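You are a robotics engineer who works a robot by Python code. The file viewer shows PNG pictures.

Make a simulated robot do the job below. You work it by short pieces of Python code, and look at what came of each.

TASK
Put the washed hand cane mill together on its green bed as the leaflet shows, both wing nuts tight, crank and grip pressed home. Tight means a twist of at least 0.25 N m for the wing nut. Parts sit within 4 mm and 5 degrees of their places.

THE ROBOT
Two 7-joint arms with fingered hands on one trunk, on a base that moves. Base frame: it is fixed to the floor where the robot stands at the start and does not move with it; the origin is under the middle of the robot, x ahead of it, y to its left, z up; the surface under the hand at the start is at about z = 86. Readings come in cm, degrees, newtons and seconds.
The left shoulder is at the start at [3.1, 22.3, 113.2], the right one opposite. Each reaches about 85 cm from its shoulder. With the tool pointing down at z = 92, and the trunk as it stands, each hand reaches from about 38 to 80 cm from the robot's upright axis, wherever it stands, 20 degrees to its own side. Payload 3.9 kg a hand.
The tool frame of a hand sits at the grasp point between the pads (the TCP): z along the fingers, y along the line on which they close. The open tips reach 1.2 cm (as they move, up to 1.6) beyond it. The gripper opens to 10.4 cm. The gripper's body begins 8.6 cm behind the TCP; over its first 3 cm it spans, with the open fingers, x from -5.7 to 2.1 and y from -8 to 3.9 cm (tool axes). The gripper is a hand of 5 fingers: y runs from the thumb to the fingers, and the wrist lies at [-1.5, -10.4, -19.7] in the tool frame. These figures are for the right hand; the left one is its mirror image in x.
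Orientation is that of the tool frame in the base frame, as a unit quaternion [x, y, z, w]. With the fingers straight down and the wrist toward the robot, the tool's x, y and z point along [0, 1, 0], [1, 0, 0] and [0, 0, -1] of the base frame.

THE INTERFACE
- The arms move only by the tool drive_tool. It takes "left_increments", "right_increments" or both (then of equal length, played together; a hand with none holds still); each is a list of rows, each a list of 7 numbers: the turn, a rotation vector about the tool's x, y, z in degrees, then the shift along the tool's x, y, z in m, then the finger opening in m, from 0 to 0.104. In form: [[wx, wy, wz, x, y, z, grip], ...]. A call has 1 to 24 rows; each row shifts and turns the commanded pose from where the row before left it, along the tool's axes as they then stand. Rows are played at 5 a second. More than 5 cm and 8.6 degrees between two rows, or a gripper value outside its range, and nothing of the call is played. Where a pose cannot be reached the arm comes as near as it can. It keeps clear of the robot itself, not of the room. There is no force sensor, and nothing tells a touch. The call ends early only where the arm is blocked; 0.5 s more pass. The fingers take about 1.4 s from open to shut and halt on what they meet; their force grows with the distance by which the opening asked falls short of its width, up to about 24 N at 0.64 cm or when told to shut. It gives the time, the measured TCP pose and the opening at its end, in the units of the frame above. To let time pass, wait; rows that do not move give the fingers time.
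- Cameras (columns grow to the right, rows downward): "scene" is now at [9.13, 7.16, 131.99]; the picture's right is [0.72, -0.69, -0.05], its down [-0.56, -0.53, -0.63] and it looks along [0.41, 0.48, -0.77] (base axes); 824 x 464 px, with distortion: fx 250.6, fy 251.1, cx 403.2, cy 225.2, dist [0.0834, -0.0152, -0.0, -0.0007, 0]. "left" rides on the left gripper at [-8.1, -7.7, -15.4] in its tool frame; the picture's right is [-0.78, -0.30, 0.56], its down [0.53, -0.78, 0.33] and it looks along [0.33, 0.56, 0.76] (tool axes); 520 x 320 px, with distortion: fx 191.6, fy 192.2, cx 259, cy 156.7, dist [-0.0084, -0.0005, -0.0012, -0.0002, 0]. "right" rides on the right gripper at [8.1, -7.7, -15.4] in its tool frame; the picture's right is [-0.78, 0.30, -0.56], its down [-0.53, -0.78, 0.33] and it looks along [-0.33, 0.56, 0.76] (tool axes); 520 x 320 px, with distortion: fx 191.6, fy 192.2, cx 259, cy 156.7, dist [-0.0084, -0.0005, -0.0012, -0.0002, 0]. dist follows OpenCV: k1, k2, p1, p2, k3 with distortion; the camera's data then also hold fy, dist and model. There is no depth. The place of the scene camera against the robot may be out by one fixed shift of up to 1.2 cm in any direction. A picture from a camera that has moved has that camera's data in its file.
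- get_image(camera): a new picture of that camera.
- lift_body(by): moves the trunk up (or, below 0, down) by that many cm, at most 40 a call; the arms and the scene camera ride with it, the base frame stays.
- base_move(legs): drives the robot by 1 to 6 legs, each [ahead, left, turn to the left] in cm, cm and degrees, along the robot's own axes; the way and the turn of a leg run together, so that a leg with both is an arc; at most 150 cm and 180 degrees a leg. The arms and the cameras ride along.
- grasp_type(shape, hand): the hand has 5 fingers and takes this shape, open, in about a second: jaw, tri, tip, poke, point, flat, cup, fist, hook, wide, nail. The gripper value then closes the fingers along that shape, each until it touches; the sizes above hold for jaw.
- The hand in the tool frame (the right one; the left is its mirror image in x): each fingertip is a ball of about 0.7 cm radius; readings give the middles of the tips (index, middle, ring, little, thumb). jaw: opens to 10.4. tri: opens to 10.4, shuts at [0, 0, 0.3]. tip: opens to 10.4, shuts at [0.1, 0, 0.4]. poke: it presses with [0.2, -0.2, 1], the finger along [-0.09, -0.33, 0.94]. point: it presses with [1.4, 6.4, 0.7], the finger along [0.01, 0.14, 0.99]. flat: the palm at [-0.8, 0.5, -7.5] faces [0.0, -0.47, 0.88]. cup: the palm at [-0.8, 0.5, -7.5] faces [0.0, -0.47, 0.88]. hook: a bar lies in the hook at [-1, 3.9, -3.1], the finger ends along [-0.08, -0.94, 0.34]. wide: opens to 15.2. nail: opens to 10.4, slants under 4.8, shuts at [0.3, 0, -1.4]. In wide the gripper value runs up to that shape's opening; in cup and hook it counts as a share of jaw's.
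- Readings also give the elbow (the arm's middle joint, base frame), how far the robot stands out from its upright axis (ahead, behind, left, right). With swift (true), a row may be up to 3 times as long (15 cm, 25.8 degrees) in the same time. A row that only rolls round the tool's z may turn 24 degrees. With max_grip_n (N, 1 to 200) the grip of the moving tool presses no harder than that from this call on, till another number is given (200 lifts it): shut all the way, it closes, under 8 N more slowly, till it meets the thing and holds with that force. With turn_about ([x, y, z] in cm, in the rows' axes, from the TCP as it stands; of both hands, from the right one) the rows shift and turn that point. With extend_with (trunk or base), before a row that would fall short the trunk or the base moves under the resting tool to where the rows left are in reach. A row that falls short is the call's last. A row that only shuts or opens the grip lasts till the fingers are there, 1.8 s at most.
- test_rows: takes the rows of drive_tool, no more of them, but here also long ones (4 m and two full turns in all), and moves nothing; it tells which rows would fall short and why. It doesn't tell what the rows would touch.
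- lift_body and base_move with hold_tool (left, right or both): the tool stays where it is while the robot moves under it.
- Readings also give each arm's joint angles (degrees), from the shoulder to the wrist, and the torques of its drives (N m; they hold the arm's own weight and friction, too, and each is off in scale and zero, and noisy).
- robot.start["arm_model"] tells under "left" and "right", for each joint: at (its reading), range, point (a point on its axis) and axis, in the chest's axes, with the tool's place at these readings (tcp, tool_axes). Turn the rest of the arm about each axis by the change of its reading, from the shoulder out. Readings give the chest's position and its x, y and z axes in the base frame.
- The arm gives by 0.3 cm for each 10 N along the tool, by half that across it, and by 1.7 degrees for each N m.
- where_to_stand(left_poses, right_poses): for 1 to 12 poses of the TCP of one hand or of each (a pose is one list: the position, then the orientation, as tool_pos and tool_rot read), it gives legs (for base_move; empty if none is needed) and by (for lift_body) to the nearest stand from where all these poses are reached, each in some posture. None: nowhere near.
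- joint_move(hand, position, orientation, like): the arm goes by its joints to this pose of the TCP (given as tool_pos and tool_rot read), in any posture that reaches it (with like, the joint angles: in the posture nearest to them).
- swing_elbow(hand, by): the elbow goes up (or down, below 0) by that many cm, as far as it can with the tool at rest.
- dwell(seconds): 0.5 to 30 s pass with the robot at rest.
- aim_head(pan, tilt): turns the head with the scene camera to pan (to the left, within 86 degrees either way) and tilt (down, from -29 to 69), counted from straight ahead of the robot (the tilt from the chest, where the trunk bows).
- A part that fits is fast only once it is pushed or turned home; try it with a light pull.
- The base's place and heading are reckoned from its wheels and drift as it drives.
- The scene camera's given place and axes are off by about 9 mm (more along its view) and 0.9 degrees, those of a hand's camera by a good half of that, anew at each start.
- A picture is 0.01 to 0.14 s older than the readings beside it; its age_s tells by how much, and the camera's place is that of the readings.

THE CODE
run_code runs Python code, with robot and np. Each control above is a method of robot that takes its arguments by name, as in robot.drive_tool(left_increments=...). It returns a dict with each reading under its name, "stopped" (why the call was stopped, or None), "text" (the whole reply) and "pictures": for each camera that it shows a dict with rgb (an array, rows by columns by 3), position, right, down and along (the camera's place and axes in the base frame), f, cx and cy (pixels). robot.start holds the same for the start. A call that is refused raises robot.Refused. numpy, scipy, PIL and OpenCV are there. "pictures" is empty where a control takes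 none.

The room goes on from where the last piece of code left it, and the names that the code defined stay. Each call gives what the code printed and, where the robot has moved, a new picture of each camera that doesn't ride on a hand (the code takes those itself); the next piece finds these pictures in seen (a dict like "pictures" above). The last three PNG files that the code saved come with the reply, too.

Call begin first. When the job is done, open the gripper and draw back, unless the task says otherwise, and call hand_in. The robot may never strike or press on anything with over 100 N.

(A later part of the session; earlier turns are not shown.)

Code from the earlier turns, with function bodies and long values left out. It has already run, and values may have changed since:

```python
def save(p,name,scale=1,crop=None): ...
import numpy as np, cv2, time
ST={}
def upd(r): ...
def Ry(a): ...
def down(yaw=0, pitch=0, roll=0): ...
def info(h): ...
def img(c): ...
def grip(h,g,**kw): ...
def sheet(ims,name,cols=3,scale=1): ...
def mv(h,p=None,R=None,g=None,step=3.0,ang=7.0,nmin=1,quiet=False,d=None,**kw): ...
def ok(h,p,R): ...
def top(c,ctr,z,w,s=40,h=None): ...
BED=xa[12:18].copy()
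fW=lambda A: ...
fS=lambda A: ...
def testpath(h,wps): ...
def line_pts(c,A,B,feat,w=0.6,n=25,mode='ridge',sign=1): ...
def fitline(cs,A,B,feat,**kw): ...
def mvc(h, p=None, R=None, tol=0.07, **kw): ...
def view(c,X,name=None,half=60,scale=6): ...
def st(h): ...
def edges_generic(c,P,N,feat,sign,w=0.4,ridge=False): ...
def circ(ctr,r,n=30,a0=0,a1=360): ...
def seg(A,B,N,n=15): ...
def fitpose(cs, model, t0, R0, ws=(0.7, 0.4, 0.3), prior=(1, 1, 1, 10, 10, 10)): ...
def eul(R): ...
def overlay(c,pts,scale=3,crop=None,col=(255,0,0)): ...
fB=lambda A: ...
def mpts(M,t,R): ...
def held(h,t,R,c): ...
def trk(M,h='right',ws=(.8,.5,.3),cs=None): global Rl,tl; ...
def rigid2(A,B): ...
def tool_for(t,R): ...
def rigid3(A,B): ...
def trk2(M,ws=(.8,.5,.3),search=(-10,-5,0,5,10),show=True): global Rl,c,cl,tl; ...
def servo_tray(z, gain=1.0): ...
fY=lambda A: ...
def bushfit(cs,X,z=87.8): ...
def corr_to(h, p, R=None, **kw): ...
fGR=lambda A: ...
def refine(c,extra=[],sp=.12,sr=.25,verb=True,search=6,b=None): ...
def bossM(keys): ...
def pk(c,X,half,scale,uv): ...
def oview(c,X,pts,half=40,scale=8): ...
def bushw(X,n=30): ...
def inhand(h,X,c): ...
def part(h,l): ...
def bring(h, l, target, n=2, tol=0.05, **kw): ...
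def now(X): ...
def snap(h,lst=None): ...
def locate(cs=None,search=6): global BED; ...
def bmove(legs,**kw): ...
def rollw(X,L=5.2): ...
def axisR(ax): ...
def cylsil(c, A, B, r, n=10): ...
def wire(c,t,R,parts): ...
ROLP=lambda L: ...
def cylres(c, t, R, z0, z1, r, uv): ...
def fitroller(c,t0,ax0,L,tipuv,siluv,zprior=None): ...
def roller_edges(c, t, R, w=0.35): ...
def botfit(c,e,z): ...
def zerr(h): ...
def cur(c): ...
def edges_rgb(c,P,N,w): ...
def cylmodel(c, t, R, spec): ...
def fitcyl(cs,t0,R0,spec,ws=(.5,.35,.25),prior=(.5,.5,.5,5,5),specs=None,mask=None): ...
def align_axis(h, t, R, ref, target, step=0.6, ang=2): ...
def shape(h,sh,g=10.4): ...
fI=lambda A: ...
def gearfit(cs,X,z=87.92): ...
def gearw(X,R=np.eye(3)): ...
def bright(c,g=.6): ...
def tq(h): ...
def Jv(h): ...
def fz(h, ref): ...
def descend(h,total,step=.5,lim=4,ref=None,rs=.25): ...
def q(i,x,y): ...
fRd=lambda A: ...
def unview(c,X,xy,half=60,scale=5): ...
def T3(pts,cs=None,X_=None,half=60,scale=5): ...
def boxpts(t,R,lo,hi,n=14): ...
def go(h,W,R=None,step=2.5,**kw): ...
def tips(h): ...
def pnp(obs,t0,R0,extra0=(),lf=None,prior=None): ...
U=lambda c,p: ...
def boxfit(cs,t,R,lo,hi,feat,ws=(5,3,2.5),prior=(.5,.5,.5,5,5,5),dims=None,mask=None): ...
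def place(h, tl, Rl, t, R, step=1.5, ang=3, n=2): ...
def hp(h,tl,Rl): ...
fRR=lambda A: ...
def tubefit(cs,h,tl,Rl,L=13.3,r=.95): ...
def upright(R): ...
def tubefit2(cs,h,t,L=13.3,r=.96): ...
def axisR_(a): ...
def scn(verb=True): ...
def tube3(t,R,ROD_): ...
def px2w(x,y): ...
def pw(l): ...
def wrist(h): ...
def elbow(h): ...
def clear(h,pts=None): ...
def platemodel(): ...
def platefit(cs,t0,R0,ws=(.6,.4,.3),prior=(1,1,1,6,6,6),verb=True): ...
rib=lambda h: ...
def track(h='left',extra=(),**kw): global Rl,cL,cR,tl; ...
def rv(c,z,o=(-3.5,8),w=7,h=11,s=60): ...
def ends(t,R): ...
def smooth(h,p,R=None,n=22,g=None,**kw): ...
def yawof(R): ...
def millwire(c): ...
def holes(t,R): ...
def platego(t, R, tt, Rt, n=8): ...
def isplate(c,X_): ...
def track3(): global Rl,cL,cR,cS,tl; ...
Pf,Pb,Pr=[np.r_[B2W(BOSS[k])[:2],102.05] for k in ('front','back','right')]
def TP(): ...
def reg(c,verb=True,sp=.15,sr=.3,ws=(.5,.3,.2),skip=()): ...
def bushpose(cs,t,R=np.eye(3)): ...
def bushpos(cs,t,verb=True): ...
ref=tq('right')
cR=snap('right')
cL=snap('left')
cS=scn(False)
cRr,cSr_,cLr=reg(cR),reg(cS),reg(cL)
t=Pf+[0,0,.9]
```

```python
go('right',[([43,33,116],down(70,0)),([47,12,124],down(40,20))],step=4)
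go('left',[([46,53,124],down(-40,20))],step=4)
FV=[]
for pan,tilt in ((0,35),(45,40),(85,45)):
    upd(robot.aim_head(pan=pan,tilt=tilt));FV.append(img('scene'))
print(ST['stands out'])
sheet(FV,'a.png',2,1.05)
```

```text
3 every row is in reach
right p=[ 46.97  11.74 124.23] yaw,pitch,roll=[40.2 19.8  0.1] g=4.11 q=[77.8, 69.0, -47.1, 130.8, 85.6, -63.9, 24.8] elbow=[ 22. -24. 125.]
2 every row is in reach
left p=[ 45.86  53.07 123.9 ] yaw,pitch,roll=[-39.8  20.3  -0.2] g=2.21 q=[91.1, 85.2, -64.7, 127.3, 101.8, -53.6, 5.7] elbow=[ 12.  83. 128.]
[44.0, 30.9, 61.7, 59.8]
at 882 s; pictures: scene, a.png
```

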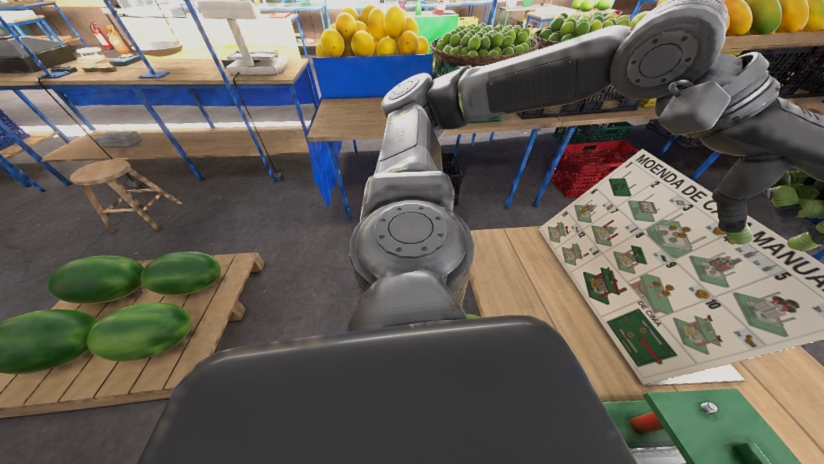

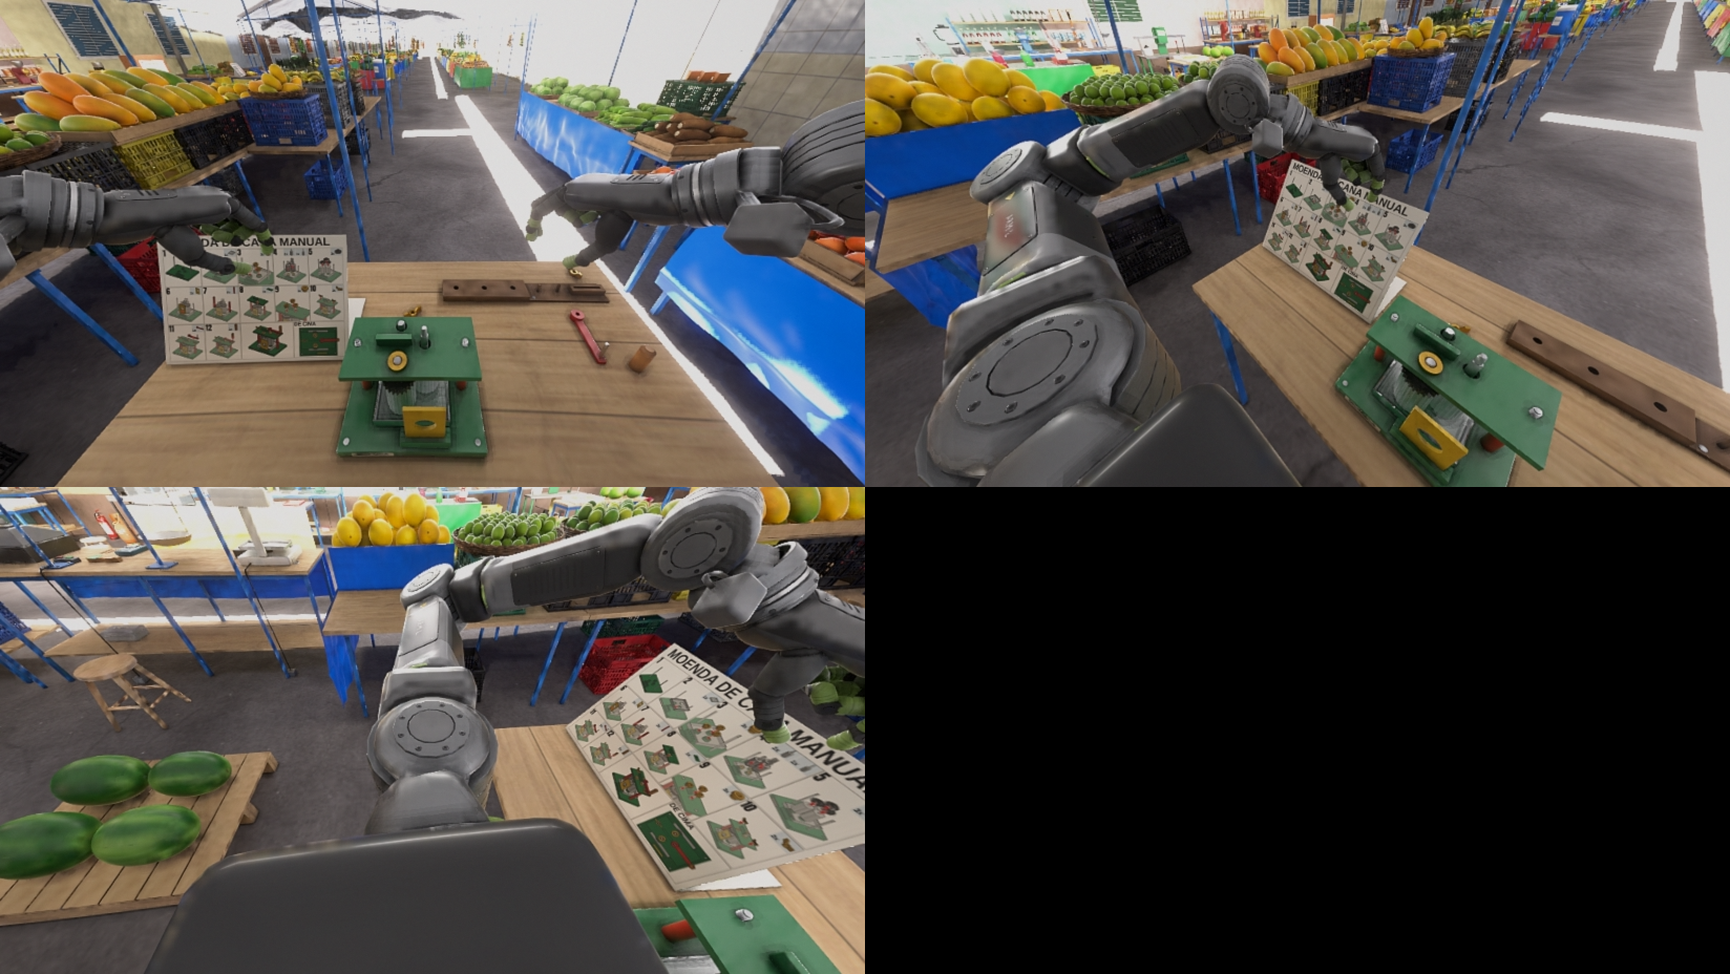

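```python
for pan,tilt in ((-45,45),(-85,45),(15,45)):
    upd(robot.aim_head(pan=pan,tilt=tilt));FV.append(img('scene'))
def floormap(c,z=0,ctr=(60,60),w=400,s=2.1):
    a=top(c,ctr,z,w,s=s).copy()
    def px(u,v): return (int((ctr[1]+w/2-v)*s),int((ctr[0]+w/2-u)*s))
    for k in range(-150,300,50):
        cv2.line(a,px(k,-200),px(k,300),(255,255,255),1);cv2.line(a,px(-200,k),px(300,k),(255,255,255),1)
        cv2.putText(a,str(k),(2,px(k,0)[1]),0,.5,(255,255,0),1);cv2.putText(a,str(k),(px(0,k)[0],12),0,.5,(255,255,0),1)
    cv2.rectangle(a,px(90.5,91.3),px(28,-28),(255,0,0),1)
    return a
sheet([floormap(c) for c in (FV[1],FV[2],FV[3],FV[5])],'a.png',2)
sheet(FV[3:5],'b.png',2)
```

```text
at 888 s; pictures: scene, a.png, b.png
```

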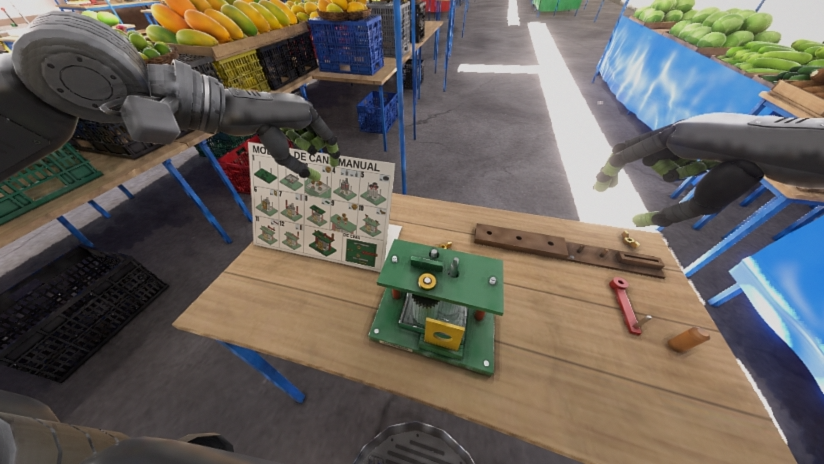

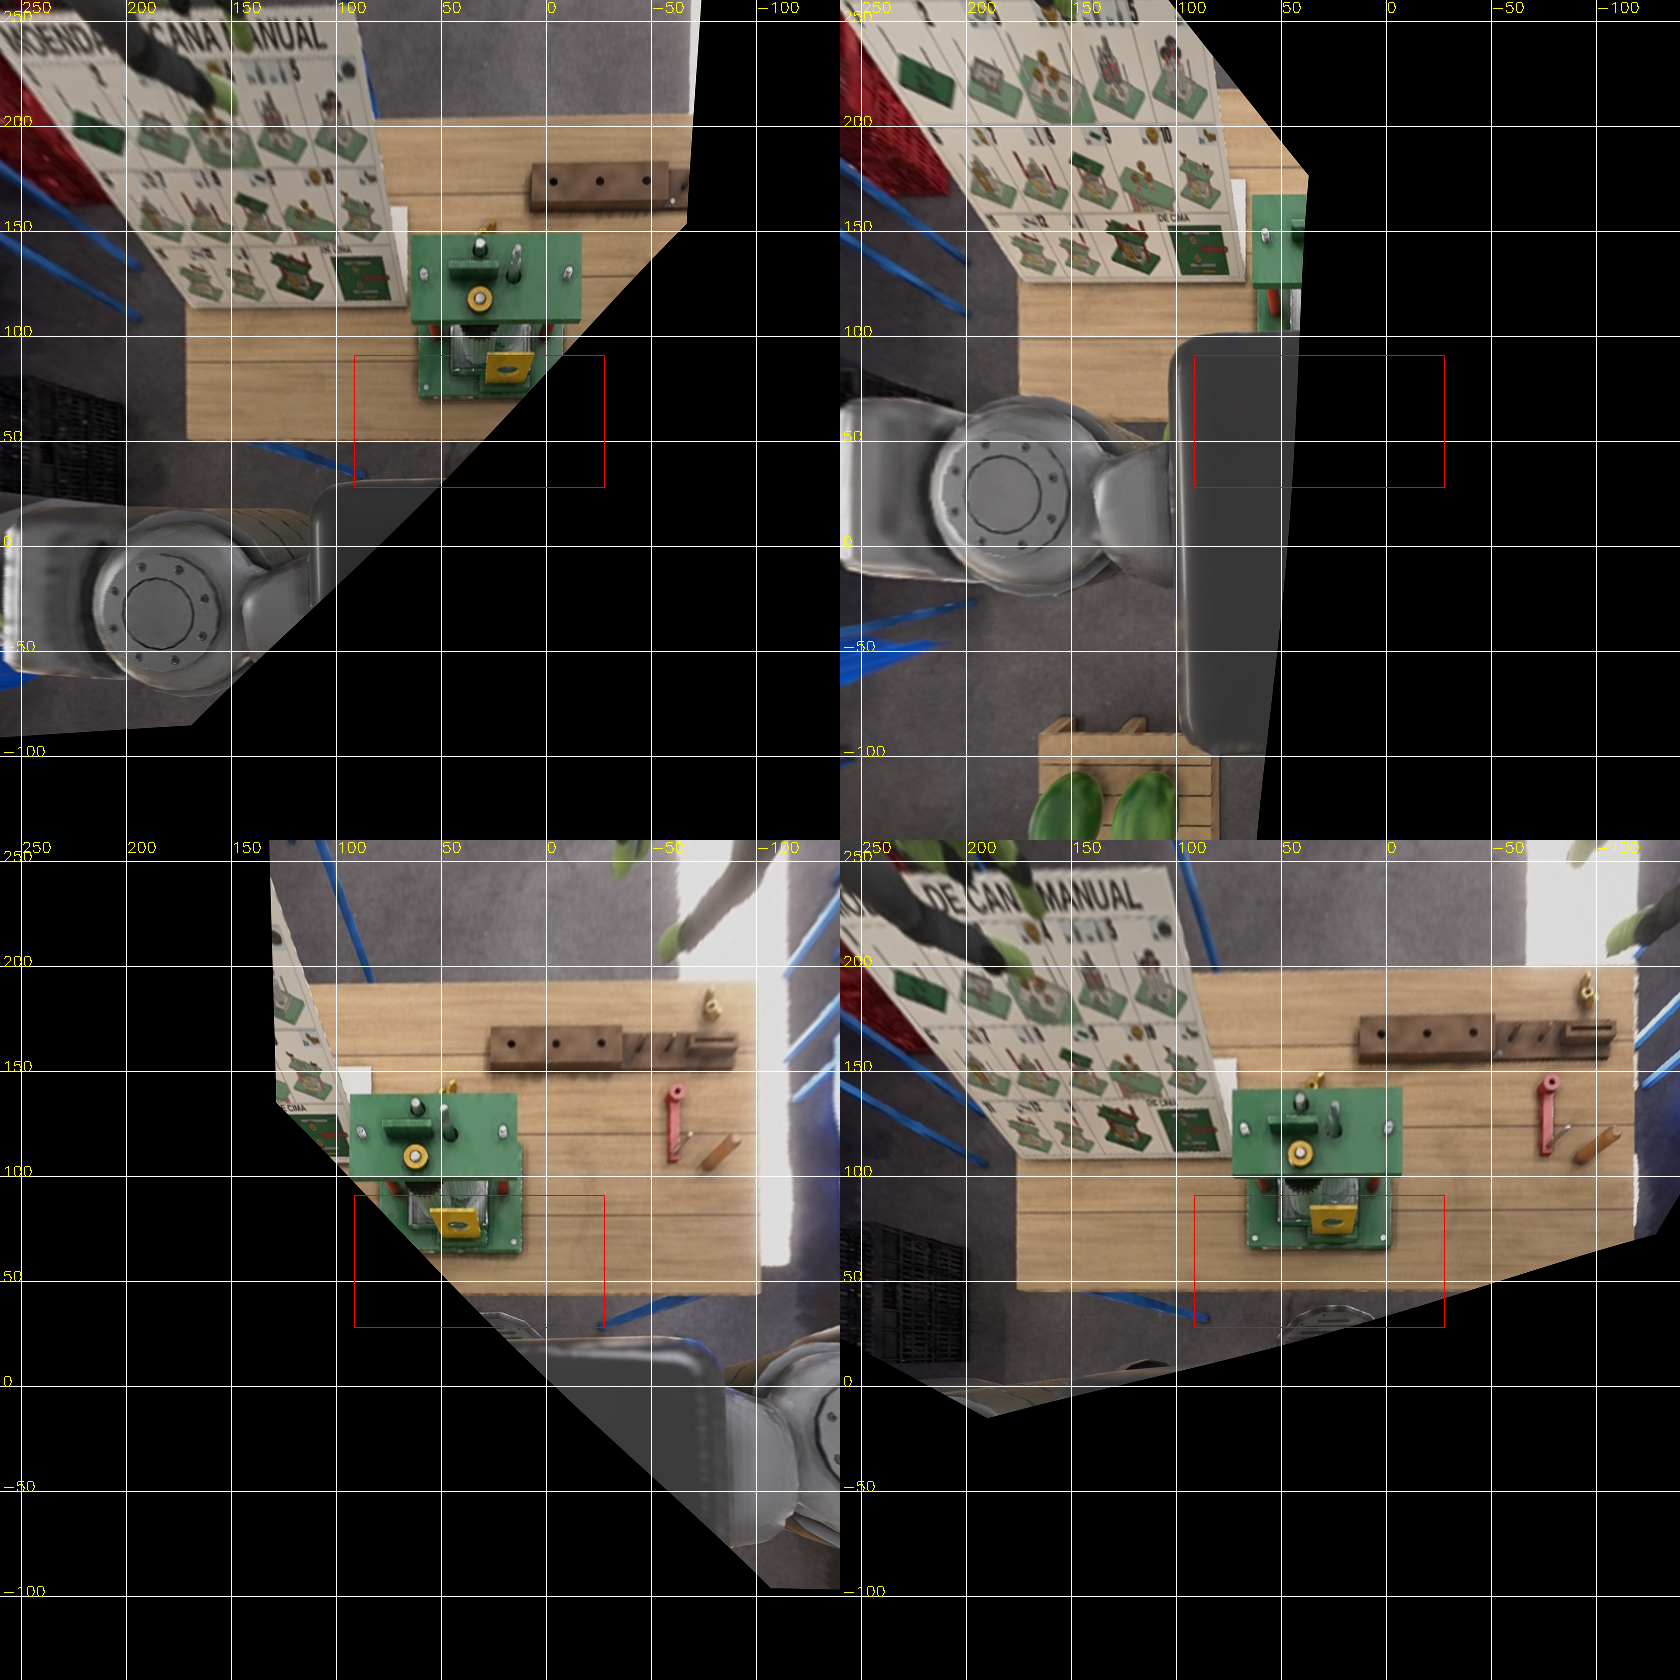

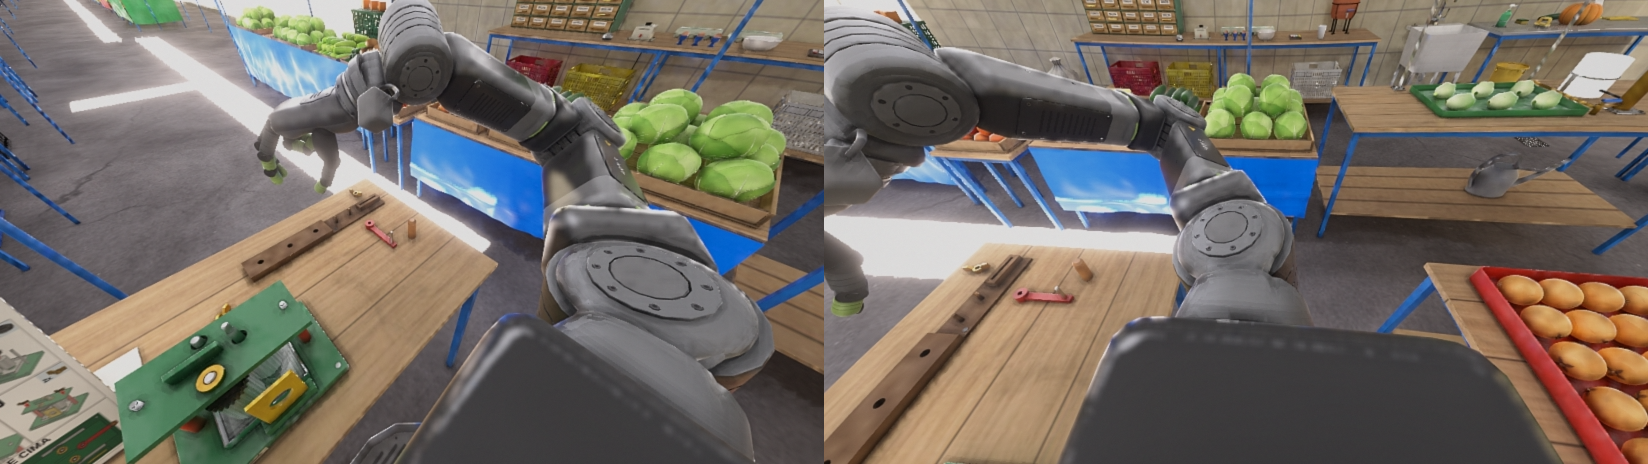

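```python
BED_front=BED.copy()
upd(robot.aim_head(pan=60,tilt=45))
bmove([[-12,0,0],[0,82,0]])
c1=img('scene');upd(robot.aim_head(pan=-80,tilt=40));c2=img('scene')
sheet([c1,c2],'a.png',2)
```

```text
base [ -5.01 110.76] 0.7 None [44.0, 30.9, 62.0, 59.6]
at 898 s; pictures: scene, a.png
```

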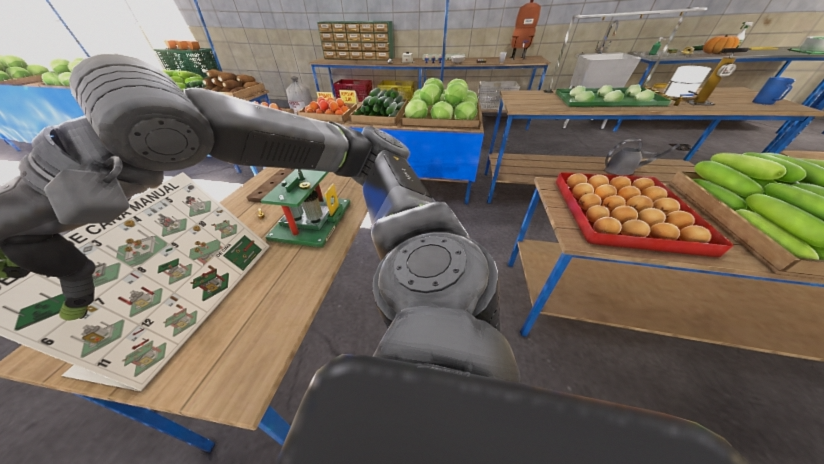

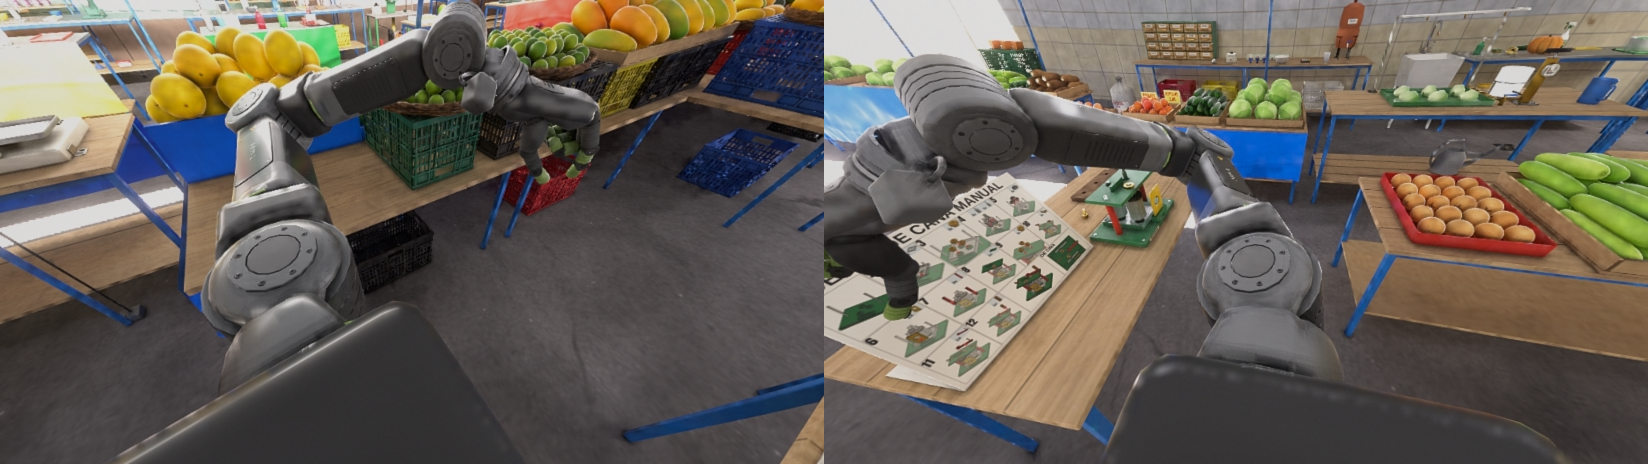

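```python
bmove([[0,0,-90.7],[-23,0,0]])
upd(robot.aim_head(pan=70,tilt=45));c1=img('scene')
bmove([[0,55,0]])
upd(robot.aim_head(pan=40,tilt=45));c2=img('scene')
sheet([c1,c2],'a.png',2)
sheet([floormap(c,ctr=(100,110),w=260,s=3.2) for c in (c1,c2)],'b.png',2)
```

```text
base [ -5.08 133.37] -89.3 None [43.8, 31.0, 61.7, 59.8]
base [ 48.95 133.79] -89.3 None [44.0, 30.9, 61.8, 59.8]
at 912 s; pictures: scene, a.png, b.png
```

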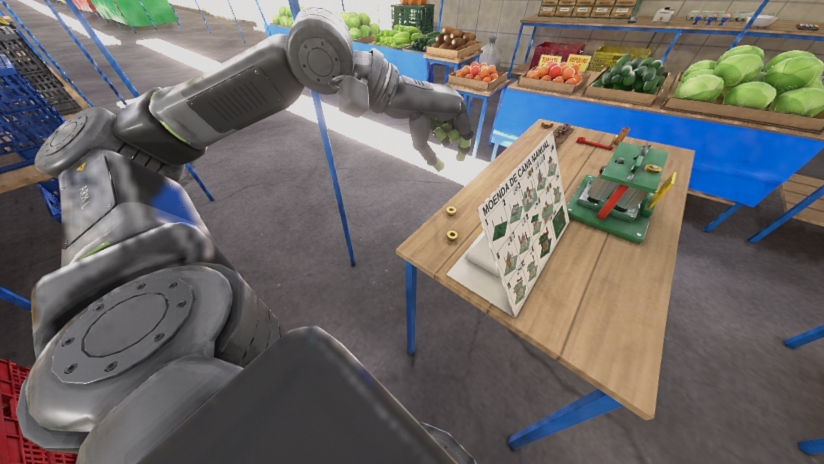

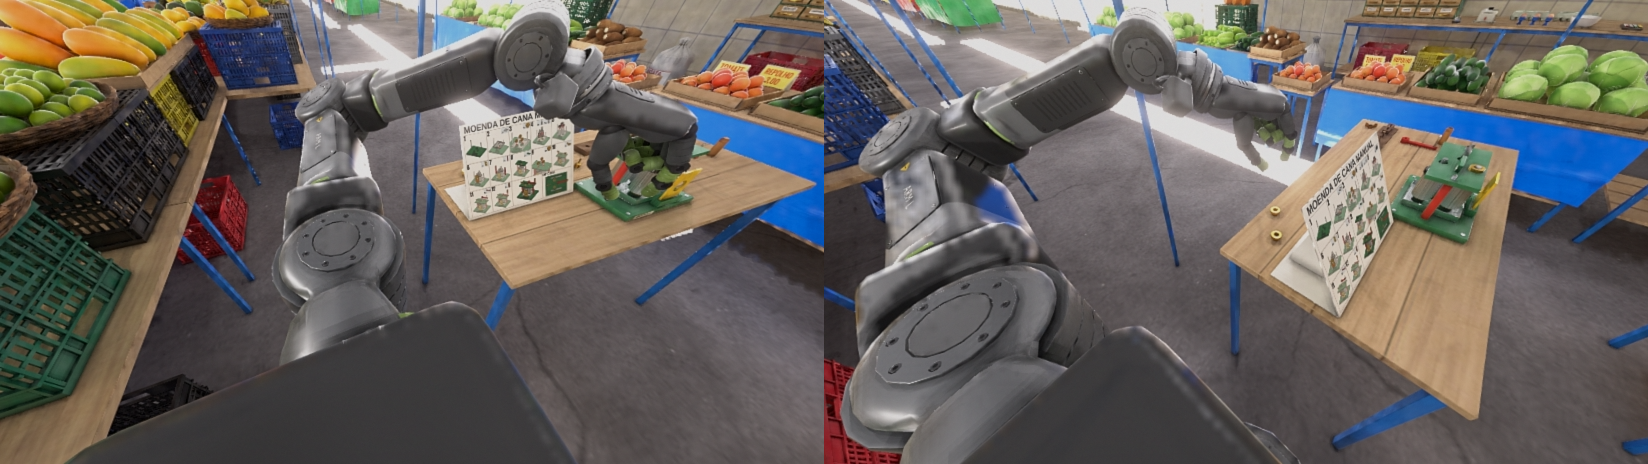

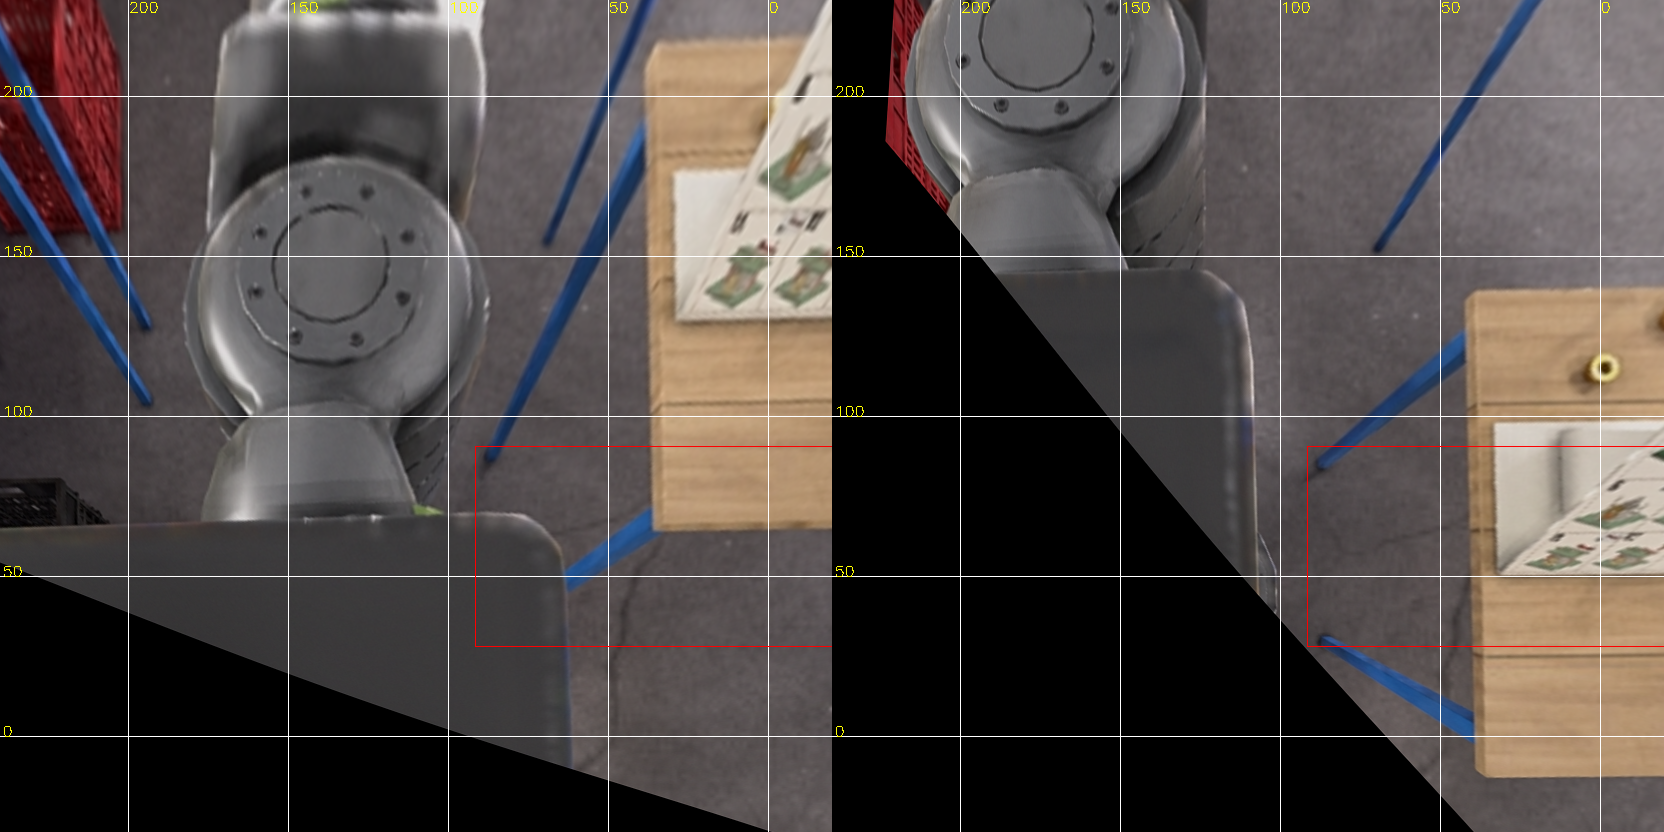

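```python
bmove([[0,54,-.7],[10,0,0]])
upd(robot.aim_head(pan=-20,tilt=48));cS=img('scene')
print(info('left'));print(info('right'))
save(cS['rgb'],'a.png',2)
save(top(cS,[75,72],87.75,50,s=16),'b.png')
```

```text
base [103.06 124.17] -90.3 None [44.1, 30.9, 61.7, 59.8]
left p=[127.14  85.49 123.97] yaw,pitch,roll=[-130.6   20.1   -0. ] g=2.21 q=[91.0, 85.0, -64.6, 127.3, 101.7, -53.7, 5.7] elbow=[158. 118. 128.]
right p=[ 85.64  84.92 124.26] yaw,pitch,roll=[-50.7  19.9   0.1] g=4.11 q=[77.7, 69.0, -47.1, 130.9, 85.4, -63.8, 24.9] elbow=[ 51. 110. 125.]
at 919 s; pictures: scene, a.png, b.png
```

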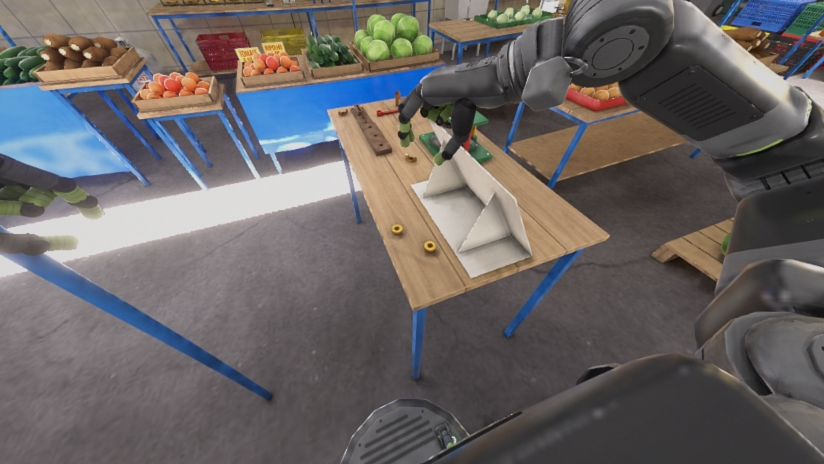

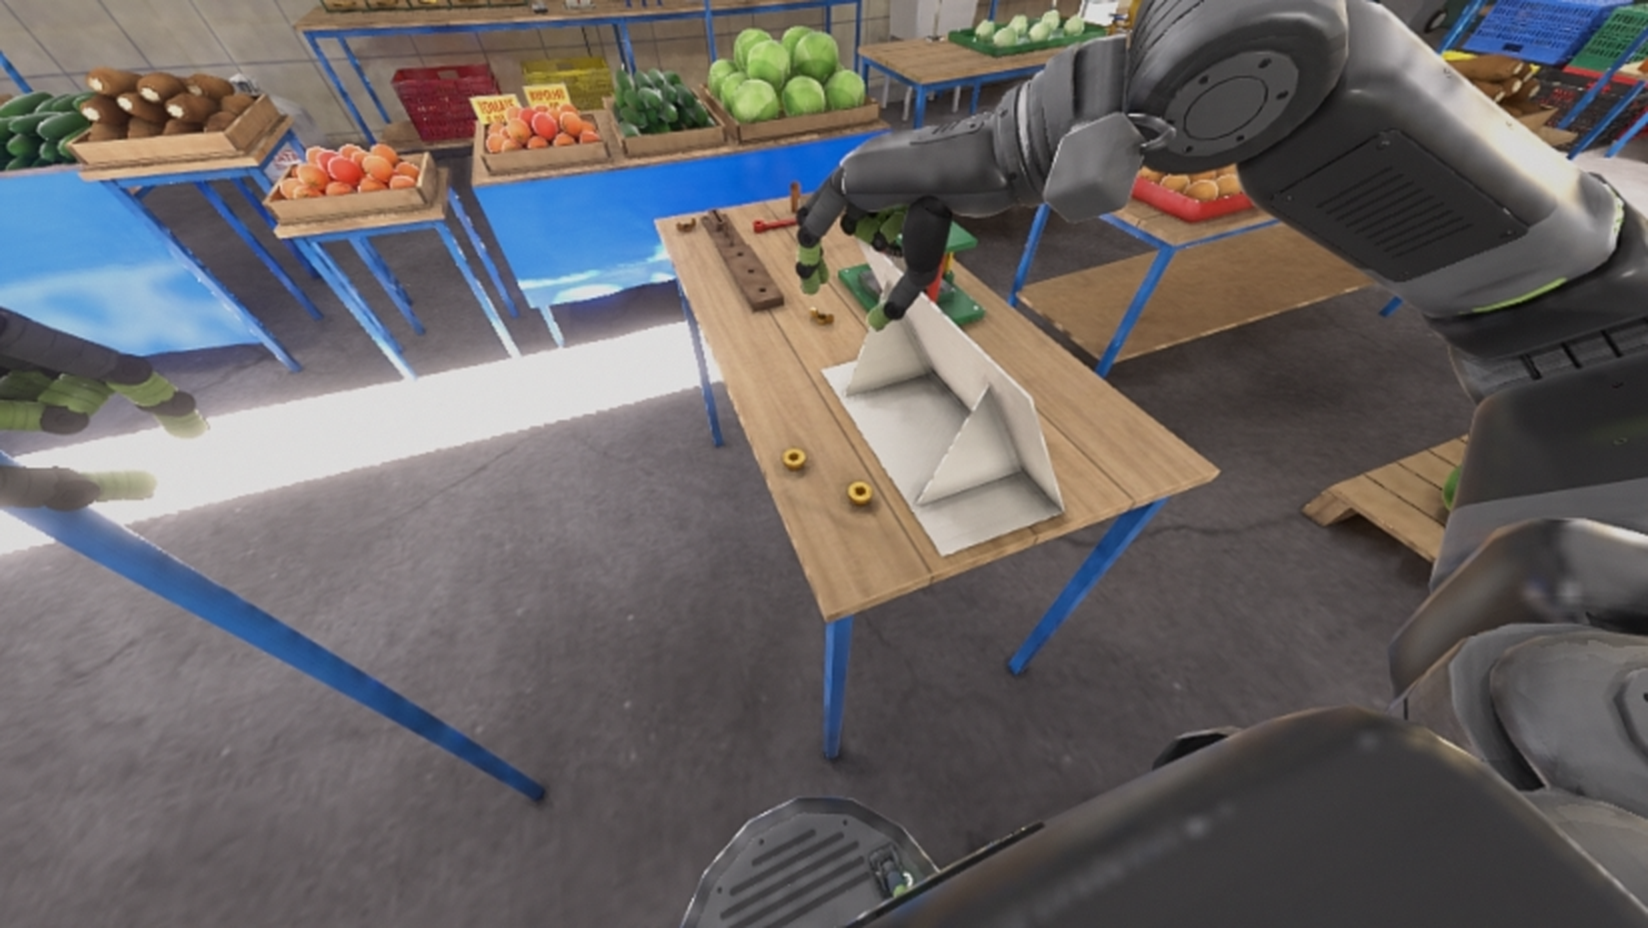

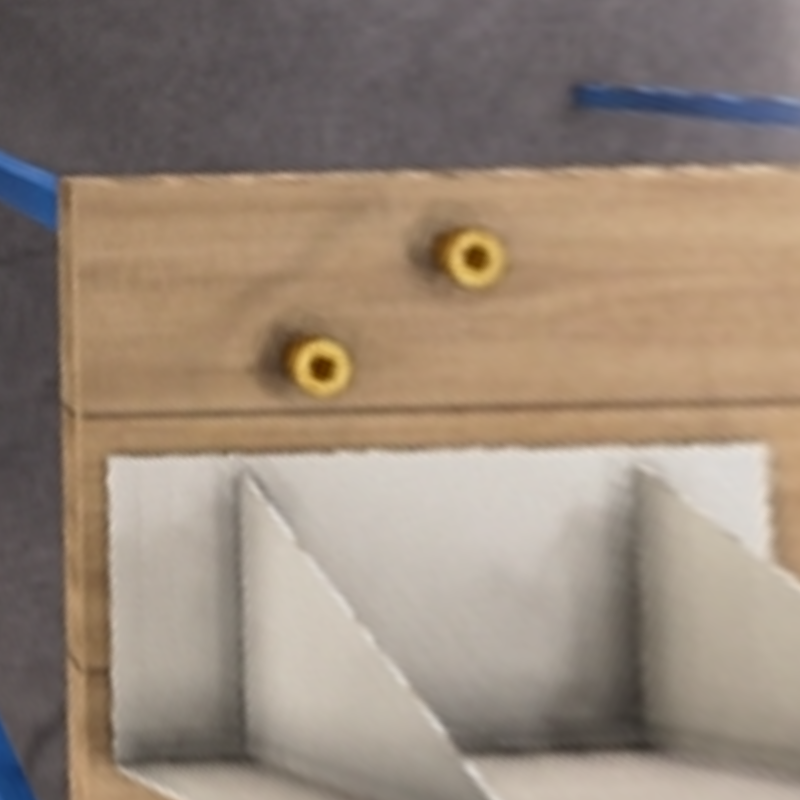

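```python
go('right',[([62,84,129],down(-70,20))],step=4)
shape('left','tri',4.4)
B6=np.array([77.1,76.9,87.75]);B5=np.array([83.9,67.3,87.75])
go('left',[([105,78,118],down(-130,10)),([86,77,106],down(-130,0))],step=4)
c=snap('left');cS=img('scene');print(ok('left',B6,down(-130,0)))
sheet([c,cS],'a.png',2)
save(top(c,[80,72],87.75,24,s=30),'b.png')
```

```text
2 every row is in reach
right p=[ 61.76  84.32 128.83] yaw,pitch,roll=[-69.9  20.1   0.5] g=4.11 q=[72.9, 95.9, -41.1, 110.6, 105.7, -61.8, -1.2] elbow=[ 48. 125. 129.]
4 every row is in reach
left p=[ 85.98  76.83 106.09] yaw,pitch,roll=[-130.2   -0.     0.2] g=4.41 q=[86.3, 1.0, -86.6, 83.0, 59.7, -65.8, 46.9] elbow=[124.  90. 125.]
True
at 928 s; pictures: scene, a.png, b.png
```

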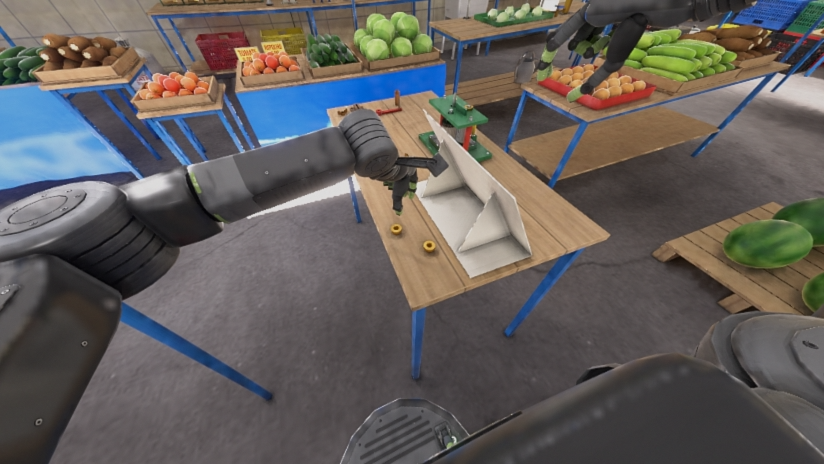

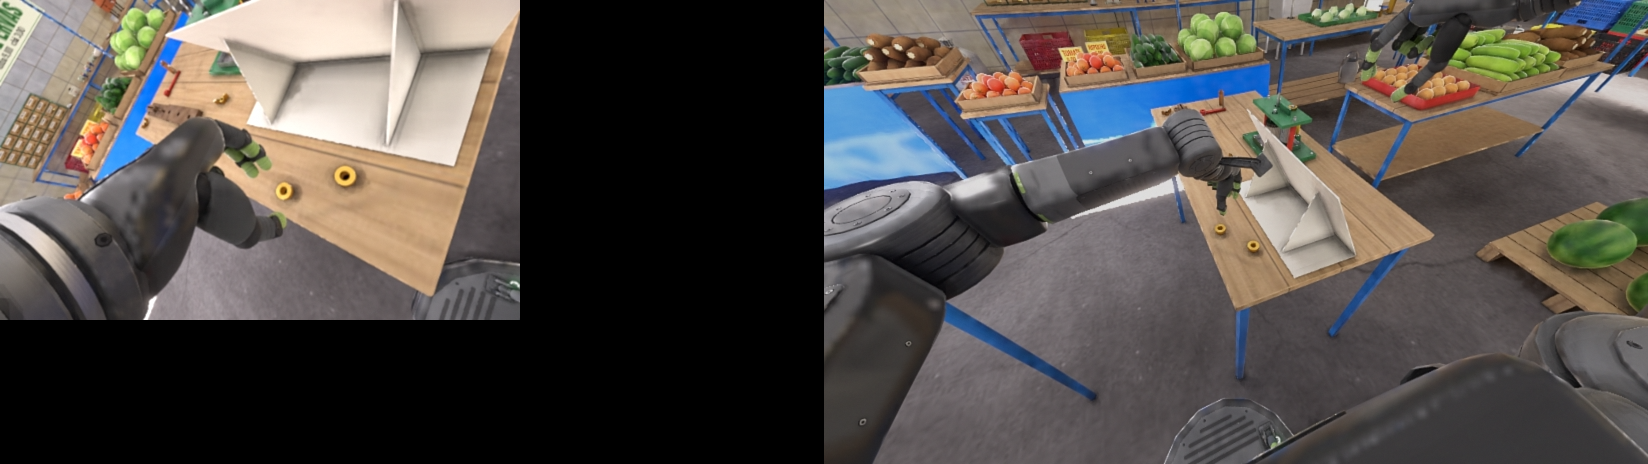

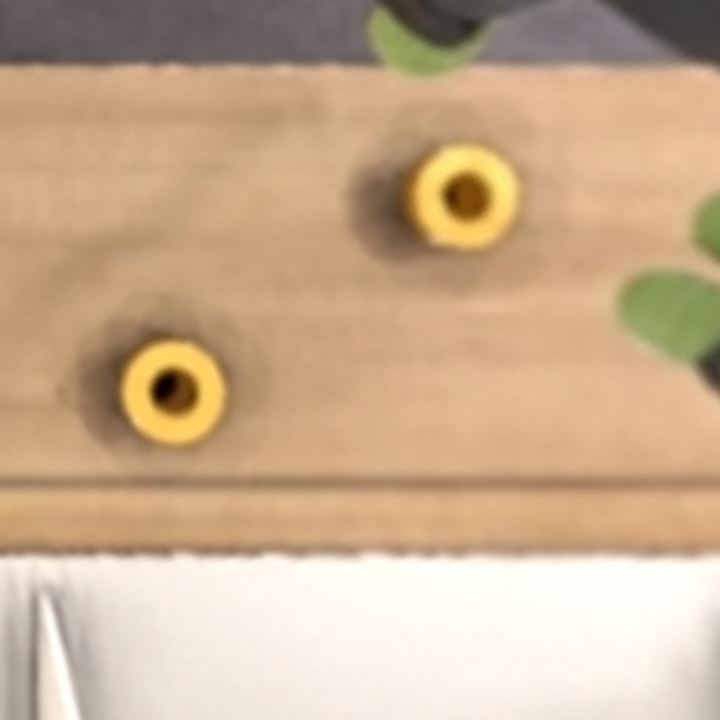

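```python
def pickbush(h,B,R):
    go(h,[([*B[:2],98],R)],step=2.5)
    c=snap(h);B=bushfit([c],B,87.75)
    mv(h,[*B[:2],92],step=2,quiet=True)
    c=snap(h);B=bushfit([c],B,87.75)
    mv(h,[*B[:2],88.5],step=1.2,quiet=True);bring(h,np.zeros(3),np.r_[B[:2],87.75],step=.6)
    c0=snap(h)
    grip(h,0,max_grip_n=13);upd(robot.dwell(seconds=1.2));print(info(h));tips(h)
    c1=snap(h)
    mv(h,d=[0,0,3],step=.8);tips(h);c2=snap(h)
    sheet([view(c,c['tp'],half=37,scale=8) for c in (c0,c1,c2)],'a.png',3)
    return c1
B6=np.array([78.95,78.2,87.75]);B5=np.array([85.45,68.4,87.75])
cB6=pickbush('left',B6,down(-130,0))
```

```text
1 every row is in reach
left p=[79.02 78.   98.05] yaw,pitch,roll=[-130.2   -0.     0.2] g=4.41 q=[78.5, -11.7, -92.2, 68.2, 52.2, -59.1, 49.1] elbow=[116.  92. 120.]
(array([78.87, 78.17, 87.75,  1.71]), np.float64(0.040970783803554456)) (array([78.87, 78.  , 87.75,  0.8 ]), np.float64(0.03413224353319011))
(array([78.95, 78.26, 87.75,  1.68]), np.float64(0.05792071866718884)) (array([79.01, 78.19, 87.75,  0.76]), np.float64(0.0320688298400319))
at [79.01 78.12 87.8 ] off [ 0.01 -0.07  0.05]
left p=[79.03 78.12 87.83] yaw,pitch,roll=[-130.2   -0.     0.2] g=2.46 q=[66.2, -13.7, -94.7, 58.8, 42.5, -50.8, 47.3] elbow=[116.  94. 114.]
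[[-0.9, 2.04, 0.39], [0.97, 1.9, 0.38], [2.56, -0.59, -6.52], [3.54, -0.62, -6.95], [-0.01, -2.13, 0.26]]
left p=[79.   78.04 90.91] yaw,pitch,roll=[-130.2   -0.     0.2] g=2.51 q=[68.8, -12.7, -92.5, 62.7, 43.9, -54.5, 47.3] elbow=[116.  93. 116.] err [-0.02 -0.18  0.18] [-0.1 -0.2 -0.2]
[[-0.87, 1.85, 0.34], [0.9, 1.83, 0.43], [2.51, -0.48, -6.59], [3.71, -0.5, -7.11], [-0.12, -2.09, 0.32]]
at 938 s; pictures: scene, a.png
```

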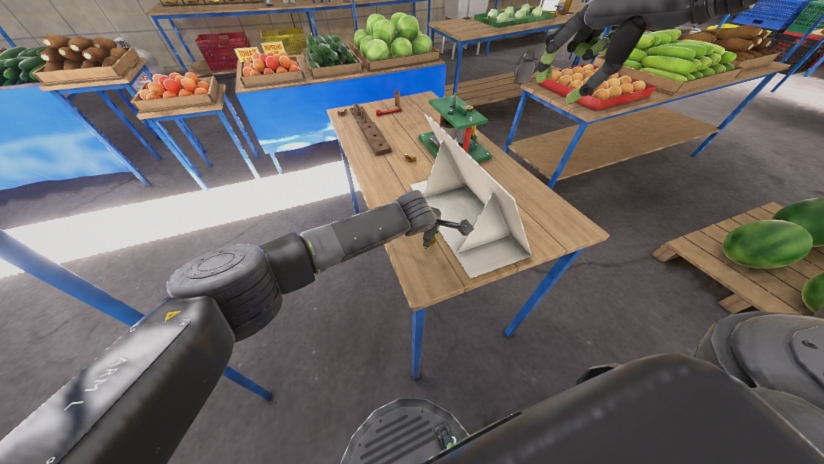

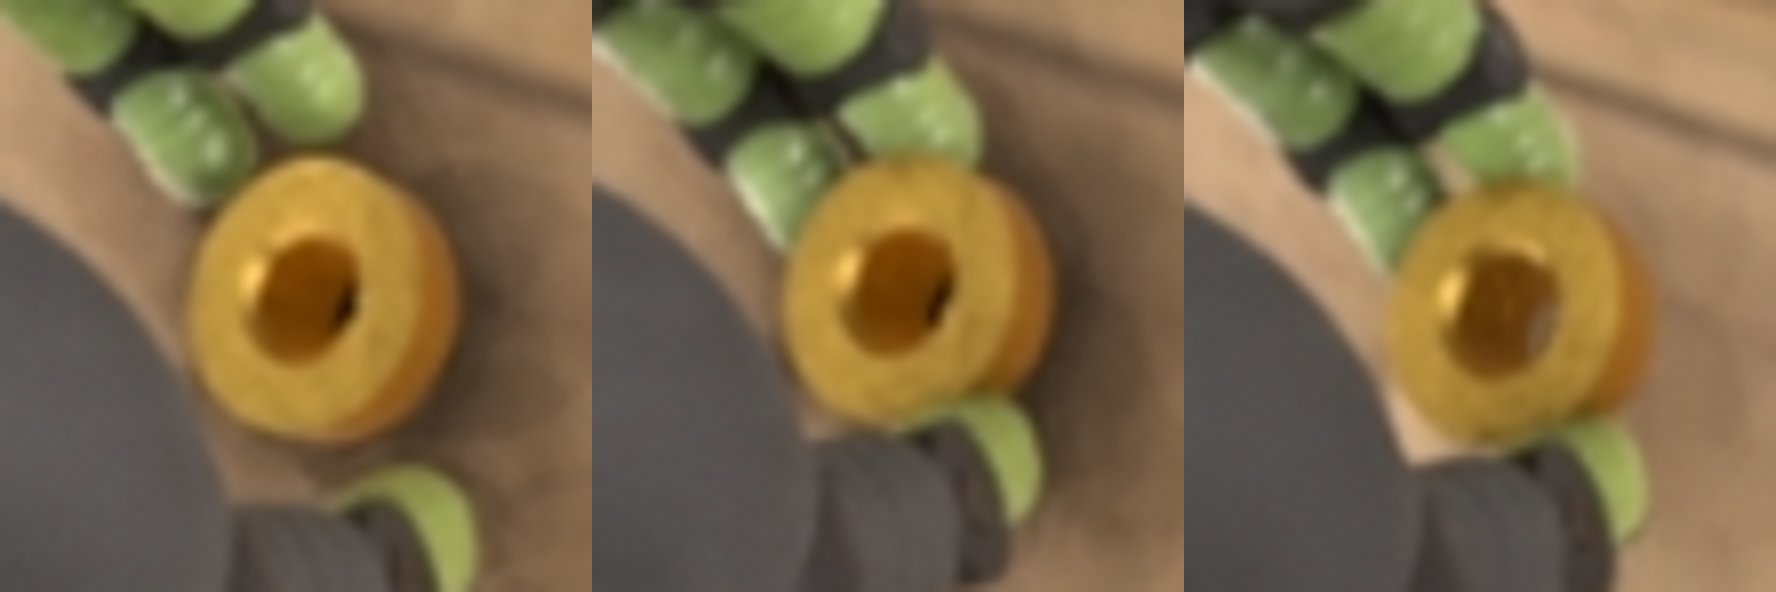

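```python
go('left',[([82,78,104],down(-130,0)),([98,78,116],down(-130,0)),([110,78,120],down(-125,0))],step=3)
print(info('left'))
bmove([[2,13,0]])
print(info('left'),info('right'));tips('left')
W=[([86,72,122],down(-90,5)),([*B5[:2],108],down(-95,0)),([*B5[:2],87.75],down(-95,0))]
print(testpath('right',W))
go('right',W[:2],step=3)
LC=[[67.3,89.6,113],[67.3,80,113],[67.3,70,113]]
print(clear('right',LC))
c=snap('right');cS=img('scene')
sheet([c,cS],'a.png',2)
```

```text
4 every row is in reach
left p=[109.88  77.91 120.21] yaw,pitch,roll=[-125.1    0.3    0.2] g=2.51 q=[94.1, 38.1, -70.7, 108.4, 78.1, -79.4, 36.0] elbow=[144.  96. 129.]
left p=[109.88  77.91 120.21] yaw,pitch,roll=[-125.1    0.3    0.2] g=2.51 q=[94.1, 38.1, -70.7, 108.4, 78.1, -79.4, 36.0] elbow=[144.  96. 129.]
base [115.87 122.38] -90.3 None [51.7, 30.8, 48.3, 61.3]
left p=[123.39  75.67 120.04] yaw,pitch,roll=[-125.     0.3    0. ] g=2.45 q=[94.1, 38.3, -70.6, 108.5, 78.2, -79.4, 35.8] elbow=[157.  94. 129.] right p=[ 75.24  82.09 128.98] yaw,pitch,roll=[-69.5  20.1   0.3] g=4.11 q=[74.2, 95.4, -41.9, 110.7, 105.2, -62.3, -0.9] elbow=[ 61. 122. 129.]
[[-1.01, 1.98, 0.44], [0.96, 1.95, 0.4], [2.51, -0.48, -6.59], [3.71, -0.5, -7.11], [-0.05, -2.04, 0.36]]
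5 every row is in reach
True
3 every row is in reach
right p=[ 85.32  68.25 107.87] yaw,pitch,roll=[-94.9  -0.1  -0.1] g=4.11 q=[66.1, 55.8, -56.3, 101.7, 53.5, -78.9, 44.2] elbow=[ 67. 102. 120.]
(array([ 67., 102., 120.]), [np.float64(12.1), np.float64(17.5), np.float64(23.4)])
at 950 s; pictures: scene, a.png
```

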